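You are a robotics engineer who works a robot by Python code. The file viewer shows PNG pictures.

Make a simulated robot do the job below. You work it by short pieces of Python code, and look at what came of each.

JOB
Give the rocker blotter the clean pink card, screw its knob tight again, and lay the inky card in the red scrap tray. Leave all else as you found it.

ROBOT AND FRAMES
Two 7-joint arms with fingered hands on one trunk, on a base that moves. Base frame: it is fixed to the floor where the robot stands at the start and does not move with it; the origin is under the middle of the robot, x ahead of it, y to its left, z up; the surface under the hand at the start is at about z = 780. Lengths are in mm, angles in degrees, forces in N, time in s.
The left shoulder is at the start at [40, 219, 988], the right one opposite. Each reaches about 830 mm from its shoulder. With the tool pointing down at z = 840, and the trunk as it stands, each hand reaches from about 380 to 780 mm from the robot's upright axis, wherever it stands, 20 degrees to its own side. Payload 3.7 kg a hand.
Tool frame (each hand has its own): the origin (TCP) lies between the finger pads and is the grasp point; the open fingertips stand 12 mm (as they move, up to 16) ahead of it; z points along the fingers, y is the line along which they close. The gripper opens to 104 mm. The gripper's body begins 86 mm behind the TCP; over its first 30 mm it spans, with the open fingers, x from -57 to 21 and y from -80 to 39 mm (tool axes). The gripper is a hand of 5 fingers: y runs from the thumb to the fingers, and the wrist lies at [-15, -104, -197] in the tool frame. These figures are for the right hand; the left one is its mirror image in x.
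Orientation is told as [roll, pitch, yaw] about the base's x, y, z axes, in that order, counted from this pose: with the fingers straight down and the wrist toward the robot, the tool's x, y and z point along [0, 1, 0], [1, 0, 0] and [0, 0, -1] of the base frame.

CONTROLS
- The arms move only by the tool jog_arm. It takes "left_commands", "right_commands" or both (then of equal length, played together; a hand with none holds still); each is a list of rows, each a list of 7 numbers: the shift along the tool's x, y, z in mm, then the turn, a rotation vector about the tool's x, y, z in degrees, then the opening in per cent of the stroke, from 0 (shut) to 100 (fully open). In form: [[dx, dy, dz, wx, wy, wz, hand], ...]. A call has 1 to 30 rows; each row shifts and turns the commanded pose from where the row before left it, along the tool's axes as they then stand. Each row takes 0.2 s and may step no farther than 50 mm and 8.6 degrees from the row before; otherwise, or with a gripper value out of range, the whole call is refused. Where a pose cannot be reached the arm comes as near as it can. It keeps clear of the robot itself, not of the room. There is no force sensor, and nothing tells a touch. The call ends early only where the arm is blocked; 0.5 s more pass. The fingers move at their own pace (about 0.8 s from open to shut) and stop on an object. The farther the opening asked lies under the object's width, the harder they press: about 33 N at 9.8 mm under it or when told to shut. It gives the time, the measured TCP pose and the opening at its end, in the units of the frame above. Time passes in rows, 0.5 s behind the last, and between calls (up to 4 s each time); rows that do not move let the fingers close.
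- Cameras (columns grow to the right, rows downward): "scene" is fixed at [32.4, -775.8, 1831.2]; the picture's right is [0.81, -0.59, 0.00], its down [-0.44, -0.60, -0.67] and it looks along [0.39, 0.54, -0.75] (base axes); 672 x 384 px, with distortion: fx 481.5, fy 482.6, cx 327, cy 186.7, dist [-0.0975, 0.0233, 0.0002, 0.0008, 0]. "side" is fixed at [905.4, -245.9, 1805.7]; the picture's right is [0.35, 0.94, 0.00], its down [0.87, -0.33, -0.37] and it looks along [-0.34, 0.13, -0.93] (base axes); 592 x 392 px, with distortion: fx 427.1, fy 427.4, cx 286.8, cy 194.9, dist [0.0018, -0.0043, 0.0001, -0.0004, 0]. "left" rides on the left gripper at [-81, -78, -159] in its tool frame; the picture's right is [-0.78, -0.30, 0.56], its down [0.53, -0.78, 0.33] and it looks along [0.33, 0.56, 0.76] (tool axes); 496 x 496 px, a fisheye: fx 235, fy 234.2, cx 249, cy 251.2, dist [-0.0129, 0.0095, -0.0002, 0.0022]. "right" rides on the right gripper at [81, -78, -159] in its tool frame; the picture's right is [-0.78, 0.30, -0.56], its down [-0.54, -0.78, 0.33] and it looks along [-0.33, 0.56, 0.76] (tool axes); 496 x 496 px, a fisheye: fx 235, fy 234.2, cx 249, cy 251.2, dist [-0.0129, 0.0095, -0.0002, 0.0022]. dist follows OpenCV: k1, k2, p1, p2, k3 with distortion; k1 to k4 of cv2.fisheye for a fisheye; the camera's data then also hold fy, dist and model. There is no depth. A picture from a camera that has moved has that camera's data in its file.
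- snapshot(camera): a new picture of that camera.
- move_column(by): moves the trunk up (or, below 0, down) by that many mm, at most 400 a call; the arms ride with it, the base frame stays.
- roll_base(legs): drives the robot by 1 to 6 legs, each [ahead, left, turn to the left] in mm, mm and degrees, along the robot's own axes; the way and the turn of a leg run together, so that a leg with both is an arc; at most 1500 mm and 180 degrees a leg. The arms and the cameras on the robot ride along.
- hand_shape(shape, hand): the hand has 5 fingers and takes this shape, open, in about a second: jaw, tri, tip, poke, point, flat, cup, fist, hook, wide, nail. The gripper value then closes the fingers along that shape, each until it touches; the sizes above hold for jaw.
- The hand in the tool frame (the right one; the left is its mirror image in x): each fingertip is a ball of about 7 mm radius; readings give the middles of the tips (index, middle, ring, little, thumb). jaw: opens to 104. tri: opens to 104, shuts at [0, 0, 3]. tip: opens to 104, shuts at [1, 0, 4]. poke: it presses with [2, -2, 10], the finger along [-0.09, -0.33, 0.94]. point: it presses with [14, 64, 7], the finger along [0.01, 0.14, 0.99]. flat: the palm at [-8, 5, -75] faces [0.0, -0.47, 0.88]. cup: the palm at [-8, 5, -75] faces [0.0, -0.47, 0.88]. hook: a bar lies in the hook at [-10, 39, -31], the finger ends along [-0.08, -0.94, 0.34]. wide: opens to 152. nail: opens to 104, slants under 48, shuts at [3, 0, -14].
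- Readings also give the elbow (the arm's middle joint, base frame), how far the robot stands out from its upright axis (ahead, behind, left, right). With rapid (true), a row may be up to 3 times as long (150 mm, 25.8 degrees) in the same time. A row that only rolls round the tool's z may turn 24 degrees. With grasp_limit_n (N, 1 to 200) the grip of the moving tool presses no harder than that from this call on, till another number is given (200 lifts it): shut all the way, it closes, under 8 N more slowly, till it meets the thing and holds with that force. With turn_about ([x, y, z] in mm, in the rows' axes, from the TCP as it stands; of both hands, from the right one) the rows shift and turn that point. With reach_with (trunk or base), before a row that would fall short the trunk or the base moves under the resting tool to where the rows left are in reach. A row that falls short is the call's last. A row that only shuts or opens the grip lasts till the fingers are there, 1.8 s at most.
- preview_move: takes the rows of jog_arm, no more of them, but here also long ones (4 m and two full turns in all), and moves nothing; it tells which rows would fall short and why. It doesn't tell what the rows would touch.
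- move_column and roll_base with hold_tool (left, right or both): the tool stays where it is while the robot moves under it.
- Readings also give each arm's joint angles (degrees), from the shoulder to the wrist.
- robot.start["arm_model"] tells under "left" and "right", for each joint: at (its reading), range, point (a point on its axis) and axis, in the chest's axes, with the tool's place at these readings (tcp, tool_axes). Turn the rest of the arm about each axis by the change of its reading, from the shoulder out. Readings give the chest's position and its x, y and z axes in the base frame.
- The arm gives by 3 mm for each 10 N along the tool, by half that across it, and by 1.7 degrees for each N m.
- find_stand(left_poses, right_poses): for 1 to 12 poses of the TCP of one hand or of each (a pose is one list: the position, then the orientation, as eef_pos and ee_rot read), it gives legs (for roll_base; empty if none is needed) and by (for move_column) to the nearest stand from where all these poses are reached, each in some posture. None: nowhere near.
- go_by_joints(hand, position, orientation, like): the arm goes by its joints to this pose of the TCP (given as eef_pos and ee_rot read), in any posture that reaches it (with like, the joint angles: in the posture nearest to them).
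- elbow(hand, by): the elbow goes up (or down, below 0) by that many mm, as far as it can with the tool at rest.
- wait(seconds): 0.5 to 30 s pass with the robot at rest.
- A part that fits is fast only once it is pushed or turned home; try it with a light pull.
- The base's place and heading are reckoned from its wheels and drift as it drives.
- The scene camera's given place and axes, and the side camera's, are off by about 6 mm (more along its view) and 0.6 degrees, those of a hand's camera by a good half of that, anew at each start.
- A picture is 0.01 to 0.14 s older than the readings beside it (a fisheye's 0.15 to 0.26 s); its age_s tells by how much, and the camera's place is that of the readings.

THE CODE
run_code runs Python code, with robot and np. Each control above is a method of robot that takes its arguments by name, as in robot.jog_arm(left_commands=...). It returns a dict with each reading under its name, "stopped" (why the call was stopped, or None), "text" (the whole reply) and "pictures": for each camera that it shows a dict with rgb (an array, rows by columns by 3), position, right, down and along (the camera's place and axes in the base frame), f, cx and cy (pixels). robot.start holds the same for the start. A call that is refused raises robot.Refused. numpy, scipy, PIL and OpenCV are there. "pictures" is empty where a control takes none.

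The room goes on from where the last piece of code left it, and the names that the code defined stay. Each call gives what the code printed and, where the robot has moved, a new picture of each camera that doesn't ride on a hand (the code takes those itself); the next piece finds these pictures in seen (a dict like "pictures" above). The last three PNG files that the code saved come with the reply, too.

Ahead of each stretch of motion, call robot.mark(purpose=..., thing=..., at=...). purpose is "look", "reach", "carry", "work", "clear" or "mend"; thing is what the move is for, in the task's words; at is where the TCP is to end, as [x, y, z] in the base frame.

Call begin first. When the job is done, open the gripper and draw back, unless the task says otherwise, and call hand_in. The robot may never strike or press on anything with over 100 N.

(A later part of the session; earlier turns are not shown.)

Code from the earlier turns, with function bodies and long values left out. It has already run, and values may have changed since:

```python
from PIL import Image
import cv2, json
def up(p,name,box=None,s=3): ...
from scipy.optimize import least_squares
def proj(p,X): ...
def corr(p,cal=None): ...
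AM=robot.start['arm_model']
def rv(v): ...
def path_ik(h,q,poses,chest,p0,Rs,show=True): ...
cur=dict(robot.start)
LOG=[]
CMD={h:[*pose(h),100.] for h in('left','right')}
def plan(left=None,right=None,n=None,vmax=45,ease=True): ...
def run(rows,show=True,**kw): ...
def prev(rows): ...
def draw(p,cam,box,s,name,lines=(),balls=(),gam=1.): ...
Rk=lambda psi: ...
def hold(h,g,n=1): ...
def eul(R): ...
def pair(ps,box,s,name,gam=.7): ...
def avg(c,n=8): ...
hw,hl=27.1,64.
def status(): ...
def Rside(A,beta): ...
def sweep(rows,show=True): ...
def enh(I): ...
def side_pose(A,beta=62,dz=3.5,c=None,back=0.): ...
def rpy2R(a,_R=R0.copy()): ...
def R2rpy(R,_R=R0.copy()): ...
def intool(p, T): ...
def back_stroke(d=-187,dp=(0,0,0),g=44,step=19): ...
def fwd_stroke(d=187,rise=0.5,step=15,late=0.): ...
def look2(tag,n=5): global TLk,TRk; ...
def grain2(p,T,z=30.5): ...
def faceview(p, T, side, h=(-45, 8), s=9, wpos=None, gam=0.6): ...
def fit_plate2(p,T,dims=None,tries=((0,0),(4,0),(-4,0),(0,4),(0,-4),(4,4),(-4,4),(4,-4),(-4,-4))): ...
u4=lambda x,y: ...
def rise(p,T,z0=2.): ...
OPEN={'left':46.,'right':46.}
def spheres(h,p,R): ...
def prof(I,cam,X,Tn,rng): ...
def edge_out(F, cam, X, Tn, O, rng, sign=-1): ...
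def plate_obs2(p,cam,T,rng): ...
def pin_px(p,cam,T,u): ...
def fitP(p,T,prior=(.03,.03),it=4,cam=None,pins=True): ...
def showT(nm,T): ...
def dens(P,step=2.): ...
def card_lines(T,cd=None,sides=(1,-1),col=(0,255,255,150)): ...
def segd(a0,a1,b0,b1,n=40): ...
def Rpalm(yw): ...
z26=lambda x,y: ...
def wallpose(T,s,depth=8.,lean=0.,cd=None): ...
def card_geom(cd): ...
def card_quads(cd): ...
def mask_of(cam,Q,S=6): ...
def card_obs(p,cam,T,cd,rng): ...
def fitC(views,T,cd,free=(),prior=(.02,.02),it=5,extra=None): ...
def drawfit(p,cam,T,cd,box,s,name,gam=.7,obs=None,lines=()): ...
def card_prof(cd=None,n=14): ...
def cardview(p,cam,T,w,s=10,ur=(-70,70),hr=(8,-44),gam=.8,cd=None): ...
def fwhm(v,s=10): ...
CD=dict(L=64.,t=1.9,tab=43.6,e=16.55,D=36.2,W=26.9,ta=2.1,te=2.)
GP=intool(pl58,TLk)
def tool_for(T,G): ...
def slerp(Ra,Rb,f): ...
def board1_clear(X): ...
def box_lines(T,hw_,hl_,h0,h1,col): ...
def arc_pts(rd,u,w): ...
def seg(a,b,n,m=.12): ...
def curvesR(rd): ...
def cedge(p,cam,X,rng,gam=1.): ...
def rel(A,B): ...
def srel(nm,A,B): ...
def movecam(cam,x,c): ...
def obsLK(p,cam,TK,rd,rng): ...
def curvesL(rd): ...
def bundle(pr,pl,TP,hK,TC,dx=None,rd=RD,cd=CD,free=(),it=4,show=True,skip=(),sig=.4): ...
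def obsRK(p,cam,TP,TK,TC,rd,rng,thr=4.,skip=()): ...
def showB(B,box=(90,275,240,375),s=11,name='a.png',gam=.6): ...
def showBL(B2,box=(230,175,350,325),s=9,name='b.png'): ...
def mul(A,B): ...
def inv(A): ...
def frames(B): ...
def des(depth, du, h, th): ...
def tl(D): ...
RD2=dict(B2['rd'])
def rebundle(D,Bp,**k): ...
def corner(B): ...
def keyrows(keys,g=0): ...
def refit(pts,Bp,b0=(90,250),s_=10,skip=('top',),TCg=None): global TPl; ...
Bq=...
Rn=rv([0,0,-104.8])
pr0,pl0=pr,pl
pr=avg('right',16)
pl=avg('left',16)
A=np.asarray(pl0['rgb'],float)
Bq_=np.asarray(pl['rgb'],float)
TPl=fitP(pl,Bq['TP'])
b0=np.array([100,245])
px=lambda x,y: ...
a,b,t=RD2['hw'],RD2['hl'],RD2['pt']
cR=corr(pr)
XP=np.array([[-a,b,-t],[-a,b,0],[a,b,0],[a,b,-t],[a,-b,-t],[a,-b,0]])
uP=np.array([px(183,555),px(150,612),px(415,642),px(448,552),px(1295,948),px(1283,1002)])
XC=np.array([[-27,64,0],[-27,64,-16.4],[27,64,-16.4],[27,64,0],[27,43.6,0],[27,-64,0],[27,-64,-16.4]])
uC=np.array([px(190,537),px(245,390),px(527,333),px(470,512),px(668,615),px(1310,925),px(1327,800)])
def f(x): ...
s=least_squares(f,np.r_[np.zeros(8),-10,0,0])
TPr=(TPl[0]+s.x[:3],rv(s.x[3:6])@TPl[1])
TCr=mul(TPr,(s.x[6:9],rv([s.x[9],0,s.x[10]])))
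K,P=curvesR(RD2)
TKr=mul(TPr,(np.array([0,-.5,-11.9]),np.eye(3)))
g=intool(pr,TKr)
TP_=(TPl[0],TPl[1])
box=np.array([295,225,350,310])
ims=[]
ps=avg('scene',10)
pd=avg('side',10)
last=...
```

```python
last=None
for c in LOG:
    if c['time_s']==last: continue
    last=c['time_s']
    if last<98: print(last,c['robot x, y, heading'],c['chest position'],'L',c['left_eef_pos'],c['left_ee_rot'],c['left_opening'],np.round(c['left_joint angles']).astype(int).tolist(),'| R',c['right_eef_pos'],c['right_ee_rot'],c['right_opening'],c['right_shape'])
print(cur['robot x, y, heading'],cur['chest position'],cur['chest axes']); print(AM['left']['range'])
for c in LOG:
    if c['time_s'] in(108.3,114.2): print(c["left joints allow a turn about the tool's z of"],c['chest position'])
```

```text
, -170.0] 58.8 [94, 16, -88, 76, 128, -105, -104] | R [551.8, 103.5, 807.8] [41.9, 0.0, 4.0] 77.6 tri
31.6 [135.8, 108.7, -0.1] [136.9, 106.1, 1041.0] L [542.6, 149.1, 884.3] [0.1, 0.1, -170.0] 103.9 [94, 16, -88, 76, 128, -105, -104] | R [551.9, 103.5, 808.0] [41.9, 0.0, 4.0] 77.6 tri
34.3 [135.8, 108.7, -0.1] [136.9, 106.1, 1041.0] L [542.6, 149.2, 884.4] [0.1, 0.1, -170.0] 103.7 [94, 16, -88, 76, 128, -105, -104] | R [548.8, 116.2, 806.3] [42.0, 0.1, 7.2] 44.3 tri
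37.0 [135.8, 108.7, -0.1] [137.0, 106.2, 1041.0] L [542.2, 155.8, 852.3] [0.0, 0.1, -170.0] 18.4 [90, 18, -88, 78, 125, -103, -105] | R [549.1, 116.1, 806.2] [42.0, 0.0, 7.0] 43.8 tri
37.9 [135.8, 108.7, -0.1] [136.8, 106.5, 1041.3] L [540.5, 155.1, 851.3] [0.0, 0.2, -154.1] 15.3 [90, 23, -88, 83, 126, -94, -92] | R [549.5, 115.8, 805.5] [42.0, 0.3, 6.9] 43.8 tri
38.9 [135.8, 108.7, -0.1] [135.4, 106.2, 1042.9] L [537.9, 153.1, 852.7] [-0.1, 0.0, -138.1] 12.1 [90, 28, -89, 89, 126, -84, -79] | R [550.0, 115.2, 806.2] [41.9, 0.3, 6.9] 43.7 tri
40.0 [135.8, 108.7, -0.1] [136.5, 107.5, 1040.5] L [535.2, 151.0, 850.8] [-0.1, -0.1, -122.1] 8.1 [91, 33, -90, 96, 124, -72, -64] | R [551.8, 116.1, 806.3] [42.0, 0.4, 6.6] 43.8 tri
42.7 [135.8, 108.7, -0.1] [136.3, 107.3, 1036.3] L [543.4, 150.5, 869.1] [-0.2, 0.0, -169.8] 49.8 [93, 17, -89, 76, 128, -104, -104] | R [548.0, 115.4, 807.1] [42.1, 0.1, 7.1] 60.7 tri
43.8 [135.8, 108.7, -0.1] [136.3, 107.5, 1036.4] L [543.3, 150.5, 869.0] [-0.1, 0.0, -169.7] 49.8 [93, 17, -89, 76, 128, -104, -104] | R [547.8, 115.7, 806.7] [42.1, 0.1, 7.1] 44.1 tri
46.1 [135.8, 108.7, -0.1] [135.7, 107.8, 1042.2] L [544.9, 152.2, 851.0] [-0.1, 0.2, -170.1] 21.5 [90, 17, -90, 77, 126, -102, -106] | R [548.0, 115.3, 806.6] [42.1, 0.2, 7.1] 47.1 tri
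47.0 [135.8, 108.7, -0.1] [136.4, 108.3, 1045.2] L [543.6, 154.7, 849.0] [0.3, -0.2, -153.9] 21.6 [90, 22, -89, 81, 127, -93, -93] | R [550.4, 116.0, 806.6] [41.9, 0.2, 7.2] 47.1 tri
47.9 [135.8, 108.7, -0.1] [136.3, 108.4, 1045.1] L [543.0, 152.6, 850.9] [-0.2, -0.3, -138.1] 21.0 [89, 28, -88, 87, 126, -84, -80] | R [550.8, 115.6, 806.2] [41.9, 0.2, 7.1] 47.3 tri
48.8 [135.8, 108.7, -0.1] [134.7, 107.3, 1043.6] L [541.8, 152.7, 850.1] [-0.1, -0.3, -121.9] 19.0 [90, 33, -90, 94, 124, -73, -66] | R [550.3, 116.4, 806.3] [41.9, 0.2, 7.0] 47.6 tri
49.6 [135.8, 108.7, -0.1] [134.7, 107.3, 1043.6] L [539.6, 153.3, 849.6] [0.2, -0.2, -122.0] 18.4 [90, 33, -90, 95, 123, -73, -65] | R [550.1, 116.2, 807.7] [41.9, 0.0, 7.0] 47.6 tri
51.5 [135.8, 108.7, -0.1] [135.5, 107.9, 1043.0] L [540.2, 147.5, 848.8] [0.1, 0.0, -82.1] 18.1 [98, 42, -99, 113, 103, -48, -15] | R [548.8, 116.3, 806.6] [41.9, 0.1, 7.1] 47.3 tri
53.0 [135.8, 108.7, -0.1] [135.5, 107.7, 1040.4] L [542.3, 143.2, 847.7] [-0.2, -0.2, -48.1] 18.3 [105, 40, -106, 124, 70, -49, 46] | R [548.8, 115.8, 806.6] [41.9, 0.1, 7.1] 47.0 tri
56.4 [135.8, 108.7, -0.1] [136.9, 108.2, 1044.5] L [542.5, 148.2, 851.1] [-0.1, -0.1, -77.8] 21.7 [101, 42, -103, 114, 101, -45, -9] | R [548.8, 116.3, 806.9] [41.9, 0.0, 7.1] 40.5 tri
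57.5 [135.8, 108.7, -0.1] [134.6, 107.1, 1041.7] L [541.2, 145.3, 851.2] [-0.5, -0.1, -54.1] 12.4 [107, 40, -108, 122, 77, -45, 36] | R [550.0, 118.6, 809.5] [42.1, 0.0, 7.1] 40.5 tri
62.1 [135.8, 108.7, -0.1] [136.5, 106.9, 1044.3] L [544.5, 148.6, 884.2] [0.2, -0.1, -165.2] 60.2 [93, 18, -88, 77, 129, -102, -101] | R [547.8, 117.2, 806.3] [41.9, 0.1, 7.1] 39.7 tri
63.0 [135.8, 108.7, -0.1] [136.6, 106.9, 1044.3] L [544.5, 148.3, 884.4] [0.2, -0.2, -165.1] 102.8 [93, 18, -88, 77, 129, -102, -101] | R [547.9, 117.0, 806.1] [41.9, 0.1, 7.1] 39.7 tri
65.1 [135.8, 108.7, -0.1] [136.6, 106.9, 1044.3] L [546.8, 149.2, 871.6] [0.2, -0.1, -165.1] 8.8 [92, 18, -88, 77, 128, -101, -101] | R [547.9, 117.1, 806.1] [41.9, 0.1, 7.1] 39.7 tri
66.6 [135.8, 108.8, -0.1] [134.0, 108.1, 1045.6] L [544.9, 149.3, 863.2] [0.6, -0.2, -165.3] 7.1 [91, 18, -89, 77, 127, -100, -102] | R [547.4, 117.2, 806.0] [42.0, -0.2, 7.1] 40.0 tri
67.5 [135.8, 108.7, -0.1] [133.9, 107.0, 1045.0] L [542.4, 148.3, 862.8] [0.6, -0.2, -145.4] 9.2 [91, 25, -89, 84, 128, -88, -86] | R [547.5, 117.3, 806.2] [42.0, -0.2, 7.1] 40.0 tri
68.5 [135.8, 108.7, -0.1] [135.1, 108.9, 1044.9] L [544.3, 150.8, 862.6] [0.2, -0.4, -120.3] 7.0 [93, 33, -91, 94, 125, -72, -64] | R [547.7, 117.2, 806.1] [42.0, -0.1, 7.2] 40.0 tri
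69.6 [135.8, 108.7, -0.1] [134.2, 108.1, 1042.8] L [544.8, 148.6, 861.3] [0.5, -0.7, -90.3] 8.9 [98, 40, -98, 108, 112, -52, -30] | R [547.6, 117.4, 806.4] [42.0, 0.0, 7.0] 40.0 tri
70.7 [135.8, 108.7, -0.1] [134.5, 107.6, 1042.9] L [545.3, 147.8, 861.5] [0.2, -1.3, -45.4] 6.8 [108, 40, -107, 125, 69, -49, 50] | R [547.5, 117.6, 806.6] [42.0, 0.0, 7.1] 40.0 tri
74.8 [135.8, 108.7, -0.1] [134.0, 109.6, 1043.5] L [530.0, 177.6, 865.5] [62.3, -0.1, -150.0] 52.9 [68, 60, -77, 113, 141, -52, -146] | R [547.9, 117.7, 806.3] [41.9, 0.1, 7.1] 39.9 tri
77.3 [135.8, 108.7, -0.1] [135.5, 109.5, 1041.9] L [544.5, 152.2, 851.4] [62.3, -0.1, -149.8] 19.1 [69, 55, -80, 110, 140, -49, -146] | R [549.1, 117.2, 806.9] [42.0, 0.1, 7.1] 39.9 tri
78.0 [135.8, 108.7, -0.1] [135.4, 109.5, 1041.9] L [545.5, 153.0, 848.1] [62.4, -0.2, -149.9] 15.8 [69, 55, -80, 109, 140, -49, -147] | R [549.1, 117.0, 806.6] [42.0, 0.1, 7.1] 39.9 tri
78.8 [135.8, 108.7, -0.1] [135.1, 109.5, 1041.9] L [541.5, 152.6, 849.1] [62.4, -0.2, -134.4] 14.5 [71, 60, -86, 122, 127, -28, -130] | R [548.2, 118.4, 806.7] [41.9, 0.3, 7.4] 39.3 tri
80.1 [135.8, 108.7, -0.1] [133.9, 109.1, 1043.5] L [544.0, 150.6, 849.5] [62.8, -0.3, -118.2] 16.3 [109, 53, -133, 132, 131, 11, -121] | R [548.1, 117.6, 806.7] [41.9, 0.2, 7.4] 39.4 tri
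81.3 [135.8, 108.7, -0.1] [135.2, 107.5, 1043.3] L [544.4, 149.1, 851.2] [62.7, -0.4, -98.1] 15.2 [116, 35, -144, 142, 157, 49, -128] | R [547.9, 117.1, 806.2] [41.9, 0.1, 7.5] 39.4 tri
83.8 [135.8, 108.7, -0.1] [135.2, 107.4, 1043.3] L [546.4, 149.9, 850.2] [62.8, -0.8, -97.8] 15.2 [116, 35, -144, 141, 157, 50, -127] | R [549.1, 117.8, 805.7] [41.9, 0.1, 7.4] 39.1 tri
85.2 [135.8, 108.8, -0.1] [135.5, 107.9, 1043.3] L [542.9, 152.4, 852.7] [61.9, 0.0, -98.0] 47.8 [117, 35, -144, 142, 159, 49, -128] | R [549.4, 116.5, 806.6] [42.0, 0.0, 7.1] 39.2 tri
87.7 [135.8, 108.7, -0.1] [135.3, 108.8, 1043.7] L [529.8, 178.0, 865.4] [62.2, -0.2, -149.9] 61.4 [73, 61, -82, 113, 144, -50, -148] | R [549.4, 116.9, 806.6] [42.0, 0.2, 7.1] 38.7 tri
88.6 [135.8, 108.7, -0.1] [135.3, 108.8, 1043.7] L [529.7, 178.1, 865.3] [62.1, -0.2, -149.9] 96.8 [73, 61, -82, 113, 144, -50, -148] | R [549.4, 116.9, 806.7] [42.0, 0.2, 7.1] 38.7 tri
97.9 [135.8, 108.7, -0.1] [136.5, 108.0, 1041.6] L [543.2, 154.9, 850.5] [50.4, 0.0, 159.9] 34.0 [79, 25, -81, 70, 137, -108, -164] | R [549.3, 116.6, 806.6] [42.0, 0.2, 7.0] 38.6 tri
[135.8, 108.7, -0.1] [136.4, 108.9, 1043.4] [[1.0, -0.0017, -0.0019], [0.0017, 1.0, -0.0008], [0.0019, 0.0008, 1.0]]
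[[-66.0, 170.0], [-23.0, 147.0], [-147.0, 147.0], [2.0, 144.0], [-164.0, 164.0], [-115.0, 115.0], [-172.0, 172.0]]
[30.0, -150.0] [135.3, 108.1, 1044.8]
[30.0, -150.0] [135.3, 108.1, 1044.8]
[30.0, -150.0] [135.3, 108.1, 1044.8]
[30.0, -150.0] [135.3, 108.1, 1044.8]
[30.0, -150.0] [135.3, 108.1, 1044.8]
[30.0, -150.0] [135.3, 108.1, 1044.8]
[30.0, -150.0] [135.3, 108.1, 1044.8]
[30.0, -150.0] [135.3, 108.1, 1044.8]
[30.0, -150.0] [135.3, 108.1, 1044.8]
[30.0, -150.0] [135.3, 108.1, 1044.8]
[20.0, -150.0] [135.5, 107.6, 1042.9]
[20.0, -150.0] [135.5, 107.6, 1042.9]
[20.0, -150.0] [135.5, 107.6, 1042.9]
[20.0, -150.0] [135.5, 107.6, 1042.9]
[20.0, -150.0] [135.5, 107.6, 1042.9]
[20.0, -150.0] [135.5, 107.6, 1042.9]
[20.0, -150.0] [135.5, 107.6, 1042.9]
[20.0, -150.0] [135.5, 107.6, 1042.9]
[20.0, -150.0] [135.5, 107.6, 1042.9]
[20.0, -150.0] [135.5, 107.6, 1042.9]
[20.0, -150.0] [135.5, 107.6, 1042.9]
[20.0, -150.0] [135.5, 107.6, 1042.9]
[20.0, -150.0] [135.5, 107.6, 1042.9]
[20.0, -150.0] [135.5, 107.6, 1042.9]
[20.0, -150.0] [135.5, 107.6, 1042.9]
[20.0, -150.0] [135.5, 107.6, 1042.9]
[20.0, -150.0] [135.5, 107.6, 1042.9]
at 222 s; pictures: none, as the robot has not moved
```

```python
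chest=np.array([135.8,108.,1043.])
for c in[(565.6,127.6),(558,136),(551,143),(543,151)]:
    k=np.array([*c,851.]); print(c)
    q=path_ik('left',[124,30,-126,128,61,-46,85],[('-28',k,Rk(-28)),('-120',k,Rk(-120)),('-205',k,Rk(-205)),('-215',k,Rk(-215))],chest,np.array([544.,152,852]),Rk(-28))
    q=path_ik('left',[69,53,-81,139,37,-46,-16],[(f'A{A}',*side_pose(A,50,c=k-[0,0,3])) for A in(172,130,100,70)],chest,np.array([541.,154,850]),Rside(172,50))
    pR=np.array([c[0]+5,c[1]-35,807.]); RR=rpy2R([42,0,5]); OPEN['right']=80
    S=spheres('right',pR,RR); print('   cup',sorted((round(float(np.hypot(max(np.hypot(*(v[0][:2]-[648,-7]))-45,0),max(v[0][2]-869,0))-v[1]),0),k_) for k_,v in S.items())[:3])
last=None
for c in LOG:
    if c['time_s']!=last and c['time_s']<31: last=c['time_s']; print(last,'L',c['left_eef_pos'],c['left_ee_rot'],c['left_opening'],'| R',c['right_eef_pos'],c['right_ee_rot'],c['right_opening'],c['right_shape'])
```

```text
(565.6, 127.6)
-28        [ 118.   27. -119.  121.   63.  -50.   80.] err 0.0 0.0 worst 0.0 elb [ 437.  453. 1170.] wr [ 480.  190. 1048.]
-120       [ 91.  27. -91.  87. 125. -72. -66.] err 0.0 0.0 worst 0.0 elb [ 466.  453. 1051.] wr [ 631.  210. 1048.]
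-205       [  96.    1. -100.   62.  122. -114. -141.] err 0.0 0.0 worst 0.0 elb [ 490.  312. 1073.] wr [ 654.   70. 1048.]
-215       [  99.   -1. -105.   63.  122. -114. -151.] err 0.0 0.0 worst 0.0 elb [ 487.  301. 1089.] wr [ 642.   55. 1048.]
A172       [ 70.  46. -81. 133.  37. -48. -16.] err 0.0 0.0 worst 0.0 elb [396. 541. 966.] wr [437. 251. 989.]
A130       [  77.   49.  -85.  110.  124.  -44. -116.] err 0.0 0.0 worst 0.0 elb [394. 552. 997.] wr [553. 305. 989.]
A100       [  72.   35.  -72.   86.  132.  -81. -141.] err 0.0 0.0 worst 0.0 elb [434. 492. 965.] wr [643. 288. 989.]
A70        [  75.   16.  -71.   59.  129. -114. -163.] err 0.0 0.0 worst 0.0 elb [475. 398. 972.] wr [713. 227. 989.]
   cup [(-12.0, 'litmcp'), (-4.0, 'palm'), (19.0, 'litpip')]
(558, 136)
-28        [ 118.   28. -120.  123.   62.  -50.   80.] err 0.0 0.0 worst 0.0 elb [ 432.  462. 1170.] wr [ 473.  198. 1048.]
-120       [ 92.  29. -92.  89. 125. -71. -66.] err 0.0 0.0 worst 0.0 elb [ 461.  463. 1053.] wr [ 623.  219. 1048.]
-205       [  96.    3.  -99.   66.  122. -114. -140.] err 0.0 0.0 worst 0.0 elb [ 490.  325. 1074.] wr [ 646.   78. 1048.]
-215       [  99.    1. -105.   67.  123. -113. -149.] err 0.0 0.0 worst 0.0 elb [ 488.  314. 1091.] wr [ 635.   64. 1048.]
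A172       [ 69.  48. -81. 135.  37. -48. -16.] err 0.0 0.0 worst 0.0 elb [388. 549. 967.] wr [430. 259. 989.]
A130       [  78.   51.  -85.  112.  125.  -43. -117.] err 0.0 0.0 worst 0.0 elb [386. 560. 999.] wr [545. 313. 989.]
A100       [  72.   37.  -73.   88.  133.  -81. -141.] err 0.0 0.0 worst 0.0 elb [428. 502. 966.] wr [636. 296. 989.]
A70        [  75.   19.  -71.   63.  129. -113. -161.] err 0.0 0.0 worst 0.0 elb [471. 412. 970.] wr [705. 236. 989.]
   cup [(-1.0, 'litmcp'), (5.0, 'palm'), (30.0, 'litpip')]
(551, 143)
-28        [ 118.   30. -120.  125.   62.  -51.   81.] err 0.0 0.0 worst 0.0 elb [ 428.  470. 1170.] wr [ 466.  205. 1048.]
-120       [ 93.  31. -93.  92. 125. -71. -65.] err 0.0 0.0 worst 0.0 elb [ 457.  472. 1056.] wr [ 616.  226. 1048.]
-205       [  96.    5.  -99.   69.  123. -113. -138.] err 0.0 0.0 worst 0.0 elb [ 490.  337. 1075.] wr [ 639.   85. 1048.]
-215       [ 100.    3. -104.   71.  123. -112. -148.] err 0.0 0.0 worst 0.0 elb [ 488.  325. 1092.] wr [ 628.   71. 1048.]
A172       [ 69.  50. -81. 137.  37. -48. -16.] err 0.0 0.0 worst 0.0 elb [381. 556. 968.] wr [423. 266. 989.]
A130       [  78.   52.  -85.  113.  125.  -43. -117.] err 0.0 0.0 worst 0.0 elb [ 379.  566. 1001.] wr [538. 320. 989.]
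A100       [  72.   39.  -73.   90.  133.  -80. -141.] err 0.0 0.0 worst 0.0 elb [422. 510. 967.] wr [629. 303. 989.]
A70        [  74.   21.  -71.   66.  130. -112. -161.] err 0.0 0.0 worst 0.0 elb [467. 423. 968.] wr [698. 243. 989.]
   cup [(9.0, 'litmcp'), (14.0, 'palm'), (40.0, 'litpip')]
(543, 151)
-28        [ 119.   32. -120.  128.   61.  -51.   81.] err 0.0 0.0 worst 0.0 elb [ 423.  478. 1170.] wr [ 458.  213. 1048.]
-120       [ 93.  33. -94.  94. 126. -70. -65.] err 0.0 0.0 worst 0.0 elb [ 451.  482. 1058.] wr [ 608.  234. 1048.]
-205       [  96.    7.  -99.   73.  123. -112. -136.] err 0.0 0.0 worst 0.0 elb [ 489.  349. 1075.] wr [ 631.   93. 1048.]
-215       [ 100.    5. -104.   74.  123. -112. -146.] err 0.0 0.0 worst 0.0 elb [ 488.  337. 1094.] wr [ 620.   79. 1048.]
A172       [ 69.  52. -81. 139.  36. -47. -16.] err 0.0 0.0 worst 0.0 elb [372. 564. 970.] wr [415. 274. 989.]
A130       [  78.   55.  -86.  115.  126.  -43. -118.] err 0.0 0.0 worst 0.0 elb [ 370.  574. 1003.] wr [530. 328. 989.]
A100       [  71.   41.  -73.   93.  134.  -80. -141.] err 0.0 0.0 worst 0.0 elb [415. 520. 969.] wr [621. 311. 989.]
A70        [  74.   23.  -71.   69.  131. -112. -160.] err 0.0 0.0 worst 0.0 elb [463. 435. 966.] wr [690. 251. 989.]
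   cup [(20.0, 'litmcp'), (24.0, 'palm'), (51.0, 'litpip')]
1.5 L [499.8, 251.8, 1053.9] [0.0, 0.1, -0.1] 103.5 | R [551.4, -207.2, 973.5] [0.1, 0.1, 0.0] 103.5 jaw
5.5 L [636.0, 358.4, 1054.6] [0.0, 0.2, -0.2] 103.5 | R [551.8, -210.2, 973.0] [0.1, 0.1, -0.1] 103.5 jaw
6.3 L [634.5, 357.8, 1054.9] [0.0, 0.2, -0.2] 102.0 | R [550.1, -210.7, 973.6] [0.1, 0.1, -0.1] 103.5 jaw
7.2 L [634.5, 357.8, 1054.9] [0.0, 0.2, -0.2] 102.0 | R [550.1, -210.7, 973.6] [0.1, 0.1, -0.1] 102.1 tri
12.7 L [564.0, 129.0, 895.5] [0.2, 0.0, -170.1] 61.5 | R [525.4, 14.5, 905.3] [41.9, 0.2, 4.9] 81.8 tri
15.6 L [566.0, 126.8, 849.4] [0.2, 0.0, -170.1] 17.9 | R [525.5, 14.3, 905.3] [41.9, 0.2, 4.9] 81.8 tri
17.4 L [544.2, 157.7, 861.9] [1.0, 0.7, -169.9] 11.5 | R [542.9, 91.8, 837.1] [41.8, 0.1, 4.0] 79.3 tri
18.7 L [548.2, 149.7, 868.2] [0.3, -0.1, -170.1] 36.0 | R [546.7, 91.4, 837.7] [41.8, 0.0, 4.0] 81.2 tri
22.7 L [548.5, 149.7, 867.7] [0.3, -0.1, -170.1] 47.4 | R [552.4, 104.5, 808.2] [41.8, 0.1, 4.0] 48.7 tri
24.8 L [549.2, 144.1, 849.8] [0.3, -0.1, -170.1] 19.5 | R [552.6, 104.5, 808.2] [41.8, 0.1, 4.0] 47.9 tri
26.3 L [549.1, 144.1, 850.2] [-0.3, 0.1, -135.3] 15.5 | R [551.0, 105.6, 808.1] [41.9, 0.1, 4.2] 47.8 tri
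27.7 L [550.9, 144.5, 851.6] [0.2, -0.1, -89.9] 8.3 | R [550.2, 106.8, 808.3] [41.9, 0.1, 4.5] 44.6 tri
30.6 L [542.7, 149.2, 884.5] [0.1, 0.1, -170.0] 58.8 | R [551.8, 103.5, 807.8] [41.9, 0.0, 4.0] 77.6 tri
at 222 s; pictures: none, as the robot has not moved
```

```python
BC=np.array([545.,151.]); yawB=4.
def cupclear(h,p,R,op):
    OPEN[h]=op; S=spheres(h,p,R); return sorted((round(float(np.hypot(max(np.hypot(*(v[0][:2]-[648,-7]))-45,0),max(v[0][2]-869,0))-v[1]),0),k_) for k_,v in S.items())[:2]
for roll in(42,36):
    pS=np.r_[BC,823.5]+rv([0,0,yawB])@[0,-55,-7.8]; print(roll,pS.round(1),cupclear('right',pS,rpy2R([roll,0,yawB]),80))
print('earlier',cupclear('right',np.array([552.4,104.5,808.2]),rpy2R([42,0,4]),80))
sav={h:[CMD[h][0].copy(),CMD[h][1].copy(),CMD[h][2]] for h in CMD}
p0,R0_=CMD['right'][0].copy(),CMD['right'][1].copy()
push=keyrows([(p0+Rn@np.array(d),R0_) for d in[(-1.2,0,0),(-2.2,0,0),(-2.2,0,0)]],8)
CMD['right'][0]=p0+Rn@[-2.2,0,0]
pW,RW=np.array([528.,-5,915]),rpy2R([36,0,5])
rr=plan(right=[(p0+Rn@[26,0,0],R0_,20),(np.array([512.,110,885]),slerp(R0_,RW,.35),45),(pW,RW,80)])['right']
CMD['right'][0]=p0
pD=np.r_[BC,824.7]-Rk(yawB)@np.array([.6,.3,0]); RD_=Rk(yawB)
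rl=plan(left=[(np.array([541.,190,900]),Rk(-45),0),(pD+[0,0,22],RD_,0)])['left']
dn=[[0,0,float(z),0,0,0,0.] for z in(9,6.5,3.5,2,1)]
rl=hold('left',0,3+4)+rl+dn; rr=push+rr; N=max(len(rl),len(rr)); print(len(rl),len(rr))
rows={'left':rl+hold('left',0,N-len(rl)),'right':rr+hold('right',80,N-len(rr))}
OPEN['left']=48; OPEN['right']=50; sweep(rows); prev(rows)
# clearance of the right hand from the blotter and the cup on the way
st={h:[CMD[h][0].copy(),CMD[h][1].copy()] for h in CMD}; out=[]
for i in range(N):
    for h in st: st[h][0]=st[h][0]+st[h][1]@np.array(rows[h][i][:3]); st[h][1]=st[h][1]@rv(rows[h][i][3:6])
    OPEN['right']=rows['right'][i][6]*1.04; S=spheres('right',*st['right']); d=min(np.linalg.norm(np.maximum(np.abs(st['left'][1].T@(c-st['left'][0])-[0,0,23])-[64,27,23],0))-r for c,r in S.values())
    out.append((i,round(float(d)),cupclear('right',*st['right'],rows['right'][i][6]*1.04)[0][0]))
print(out); print(st['left'][0],R2rpy(st['left'][1]),st['right'][0],R2rpy(st['right'][1]))
path_ik('right',cur['right_joint angles'],[('mid',np.array([512.,110,885]),slerp(R0_,RW,.35)),('wait',pW,RW),('steady',pS,rpy2R([38,0,4]))],chest,p0,R0_)
```

```text
42 [548.8  96.1 815.7] [(11.0, 'litmcp'), (20.0, 'palm')]
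36 [548.8  96.1 815.7] [(12.0, 'litmcp'), (25.0, 'palm')]
earlier [(11.0, 'litmcp'), (18.0, 'palm')]
26 18
closest hands (-2.9, 1, 'tipM', 'thumbip')
{('left', 'cam'): (973, 25, [467.0, 61.0, 995.0]), ('left', 'wrist'): (974, 25, [440.0, 158.0, 1022.0]), ('left', 'palm'): (888, 25, [534.0, 165.0, 930.0]), ('left', 'litmcp'): (883, 25, [571.0, 199.0, 895.0]), ('right', 'cam'): (922, 0, [626.0, 65.0, 944.0]), ('right', 'wrist'): (929, 0, [533.0, 32.0, 977.0]), ('right', 'palm'): (839, 0, [514.0, 119.0, 881.0]), ('right', 'litmcp'): (832, 0, [475.0, 150.0, 844.0])}
26 rows: every row is in reach
left fingertips at the last pose, as now bent (base frame): [[577.0, 145.0, 823.0], [576.0, 162.0, 823.0], [540.0, 176.0, 893.0], [537.0, 188.0, 898.0], [513.0, 149.0, 824.0]]
right fingertips at the last pose, as now bent (base frame): [[539.0, 5.0, 918.0], [540.0, -8.0, 909.0], [527.0, -58.0, 947.0], [527.0, -71.0, 946.0], [517.0, -4.0, 914.0]]
[(0, -5, 59.0), (1, -6, 59.0), (2, -6, 59.0), (3, 21, 54.0), (4, 45, 71.0), (5, 65, 61.0), (6, 81, 56.0), (7, 89, 55.0), (8, 91, 51.0), (9, 89, 46.0), (10, 86, 46.0), (11, 85, 42.0), (12, 86, 35.0), (13, 90, 34.0), (14, 96, 38.0), (15, 94, 38.0), (16, 95, 37.0), (17, 94, 39.0), (18, 93, 39.0), (19, 96, 39.0), (20, 99, 39.0), (21, 105, 39.0), (22, 110, 39.0), (23, 113, 39.0), (24, 114, 39.0), (25, 115, 39.0)]
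[544.7 150.4 824.7] [0. 0. 4.] [528.  -5. 915.] [36.  0.  5.]
mid        [ 82.  47. -82. 121. -86.  57. -48.] err 0.0 0.0 worst 0.0 elb [ 402. -331. 1014.] wr [ 504.  -56. 1034.]
wait       [  87.   70.  -81.  137. -110.   50.  -98.] err 0.0 0.0 worst 0.0 elb [ 302. -402. 1040.] wr [ 435. -142. 1066.]
steady     [  70.   47.  -86.  129. -144.   52.  -76.] err 0.0 0.0 worst 0.0 elb [ 391. -331.  967.] wr [454. -44. 962.]
at 222 s; pictures: scene, side
```

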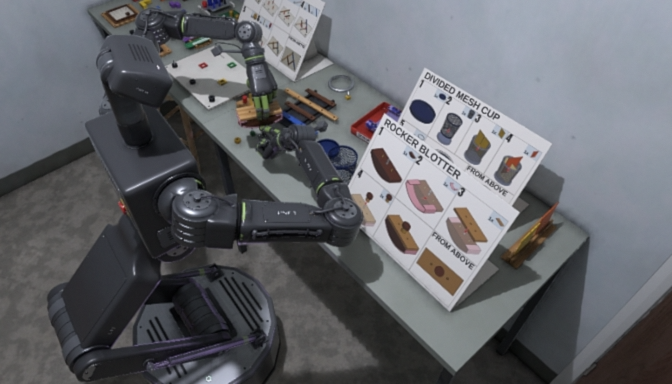

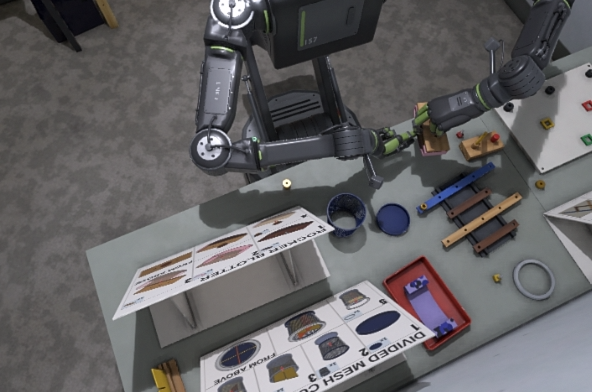

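```python
rest={h:v[3:] for h,v in rows.items()}
robot.mark(purpose='work',thing='clean pink card',at=[float(x) for x in p0+Rn@[-2.2,0,0]])
r=run({'right':push[:2]}); status()
pr0,pl0=pr,pl; pr=avg('right',12); pl=avg('left',12); print(cur['time_s'])
Image.fromarray(np.vstack([np.array(draw(p_,corr(p_),np.array([110,275,280,380]),8,None,gam=.6)) for p_ in(pr0,pr)])).save('a.png')
pair([pl0,pl],np.array([260,225,350,345]),10,'b.png')
```

```text
t 222.6 stopped: None
  left [535.8, 259.1, 923.2] [-0.9, 0.2, -105.3] open 44.3 q [ 112.   52. -104.  103.  135.  -71.  -61.]
  right [521.0, 225.7, 866.1] [-74.8, 82.3, -160.4] open 7.2 q [ 74.  29. -84. 108. -79.  46. -23.]
  err right [1.1 0.2 0.8] [0.  0.1 0. ]
 t 222.6 psi -105.3 Lerr [1.1 3.7 2.6] [-0.1  0.1 -0.1] Rerr [1.1 0.2 0.8] [0.  0.1 0. ]
    L [[-8.2, 30.4, 3.3], [8.3, 31.4, 3.7], [24.8, -4.1, -65.9], [-0.2, -31.6, 3.2]] R [[7.6, 10.8, 4.1], [-8.3, 11.4, 4.0], [0.5, -10.8, 2.6]]
222.6
at 223 s; pictures: scene, side, a.png, b.png
```

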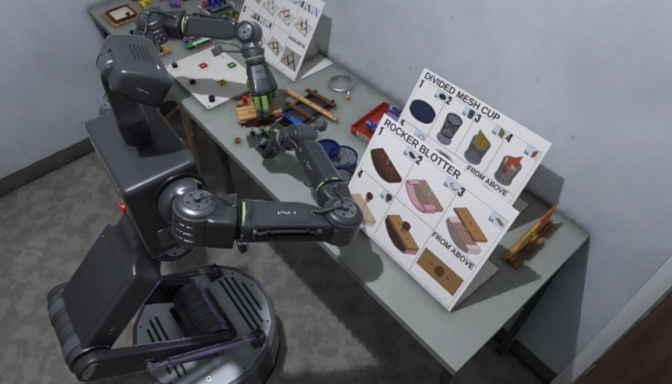

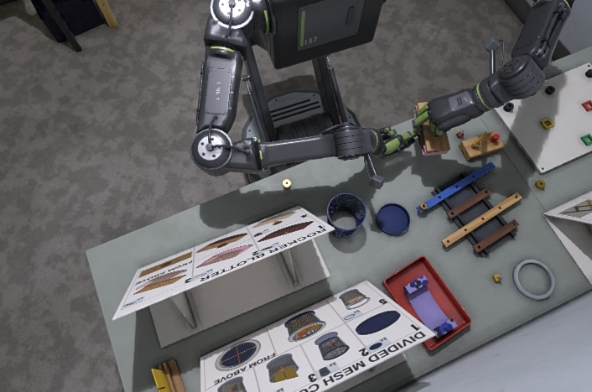

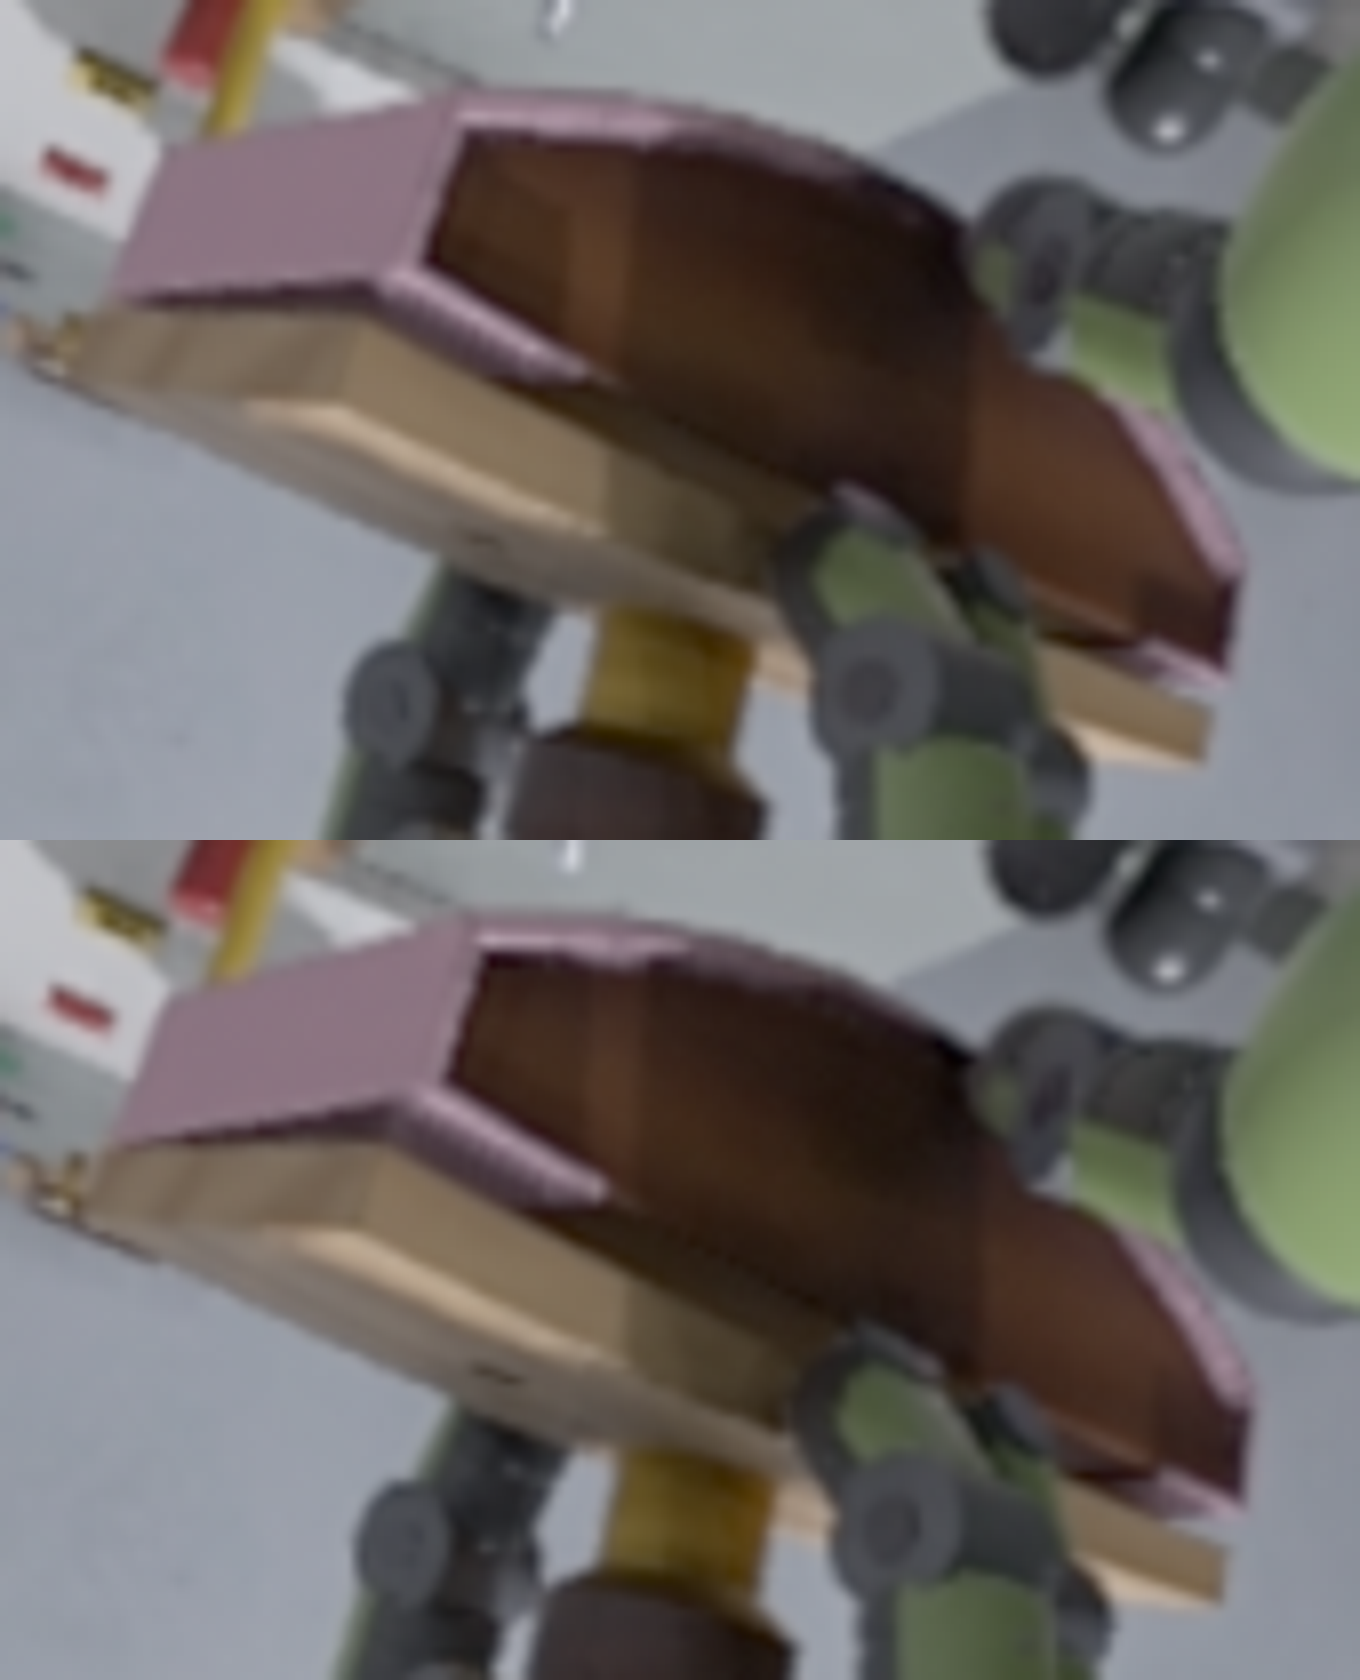

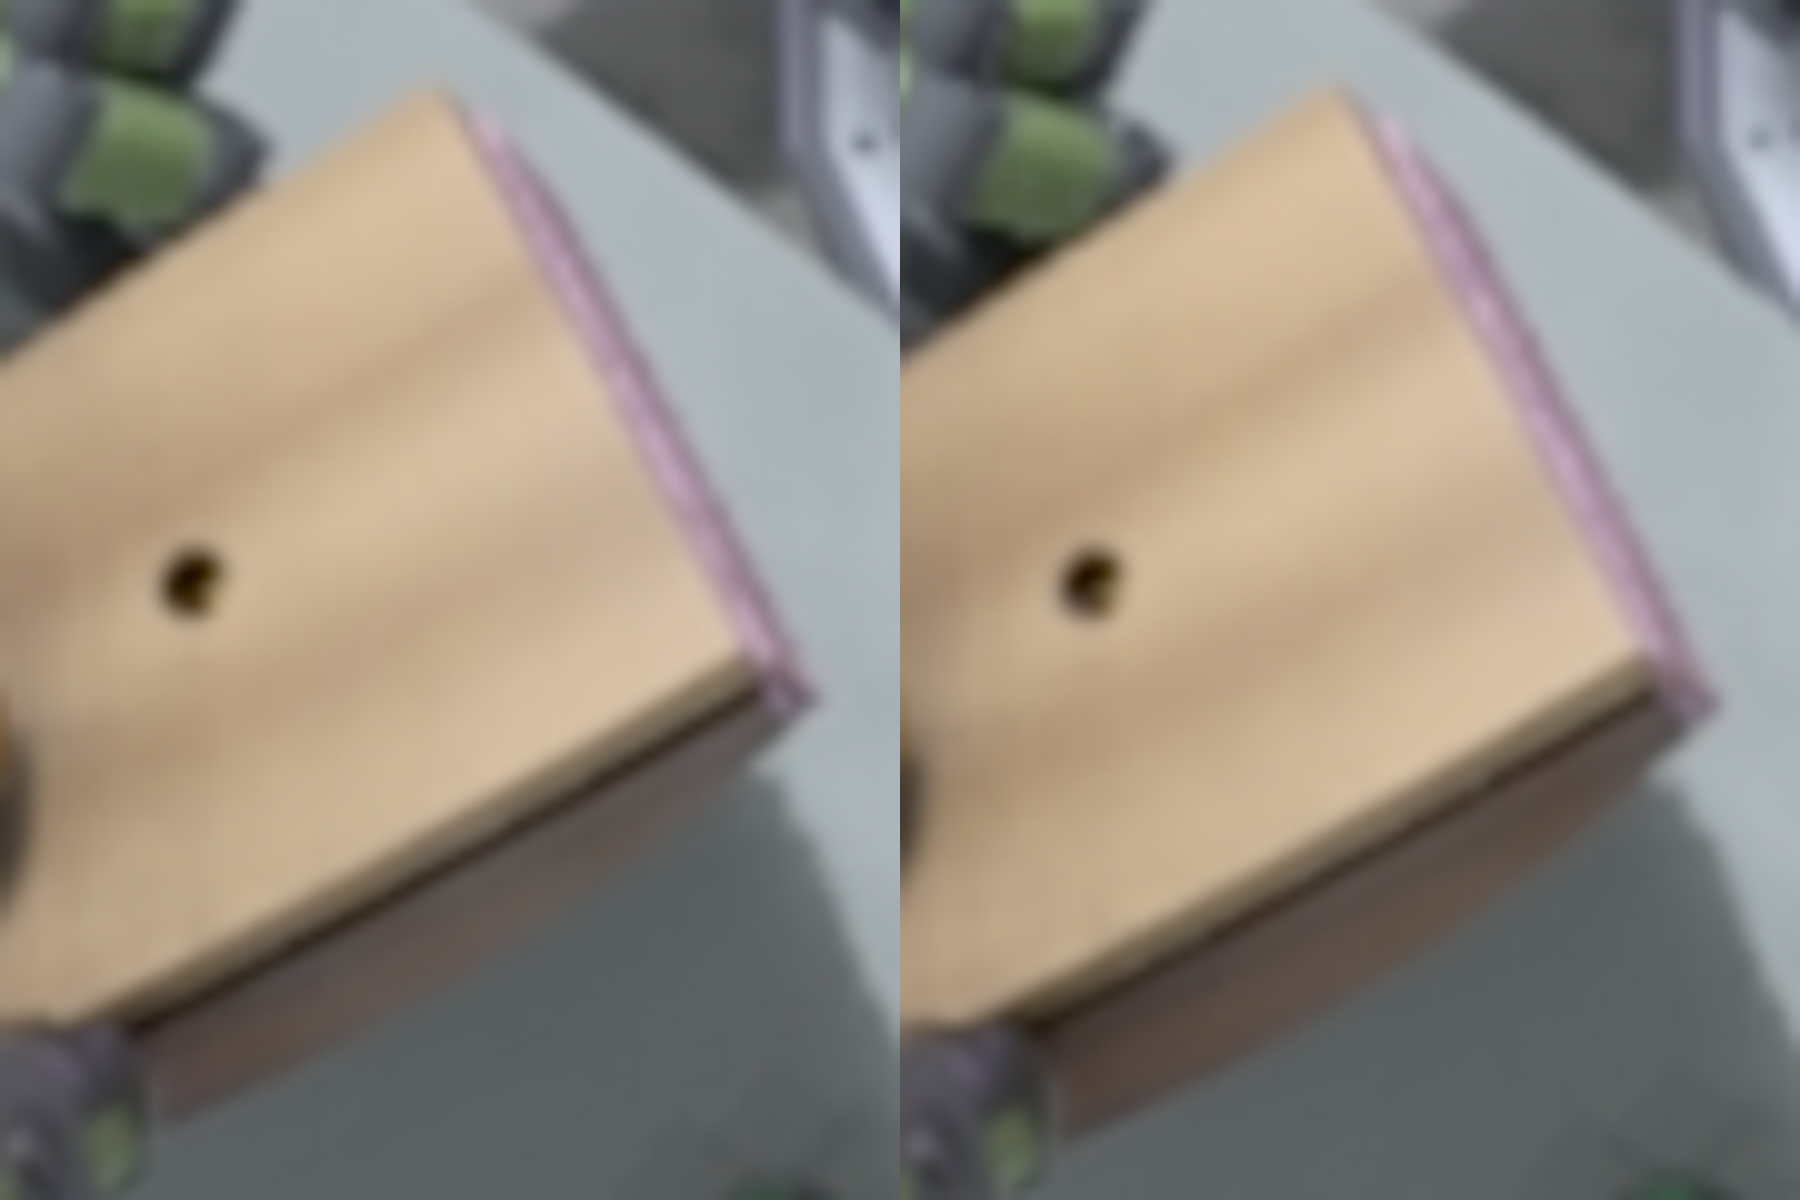

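```python
robot.mark(purpose='carry',thing='rocker blotter',at=[float(x) for x in pD])
r=run(rest); status()
pr=avg('right',10); pl=avg('left',10); print(cur['time_s'])
Image.fromarray(np.hstack([np.asarray(pl['rgb']),np.asarray(pr['rgb'])]).astype(np.uint8)).resize((1984,992),Image.BICUBIC).save('c.png')
TPl=fitP(pl,mul(tuple(CMD['left'][:2]),GP)); showT('plate',TPl); g=intool(pl,TPl); print('GP',g[0].round(2),np.round(eul(g[1]@GP[1].T),2))
pair([pl0,pl],np.array([260,225,350,345]),10,'b.png')
```

```text
t 228.4 stopped: None
  left [544.9, 151.4, 827.0] [-0.3, -0.2, 3.7] open 44.3 q [ 118.   18. -122.  126.   62.  -70.  119.]
  right [529.6, -3.2, 916.3] [35.8, 0.2, 5.2] open 84.4 q [  86.   69.  -79.  136. -109.   52.  -98.]
  err left [0.2 1.  2.3] [-0.3 -0.2 -0.3]
  err right [1.6 1.8 1.3] [-0.2  0.2  0.2]
 t 228.4 psi 3.7 Lerr [0.2 1.  2.3] [-0.3 -0.2 -0.3] Rerr [1.6 1.8 1.3] [-0.2  0.2  0.2]
    L [[-8.2, 30.4, 3.3], [8.3, 31.4, 3.7], [24.8, -4.1, -65.9], [-0.2, -31.6, 3.2]] R [[8.5, 48.4, 4.5], [-8.5, 47.6, 4.0], [-0.1, -49.8, 3.5]]
228.4
plate [544.7 149.7 825.8] [-0.3 -0.3  4.1] (0.1, 70, 1)
GP [ 0.6 -0.1  0.2] [ 0.  -0.7 -0.2]
at 228 s; pictures: scene, side, c.png, b.png
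```

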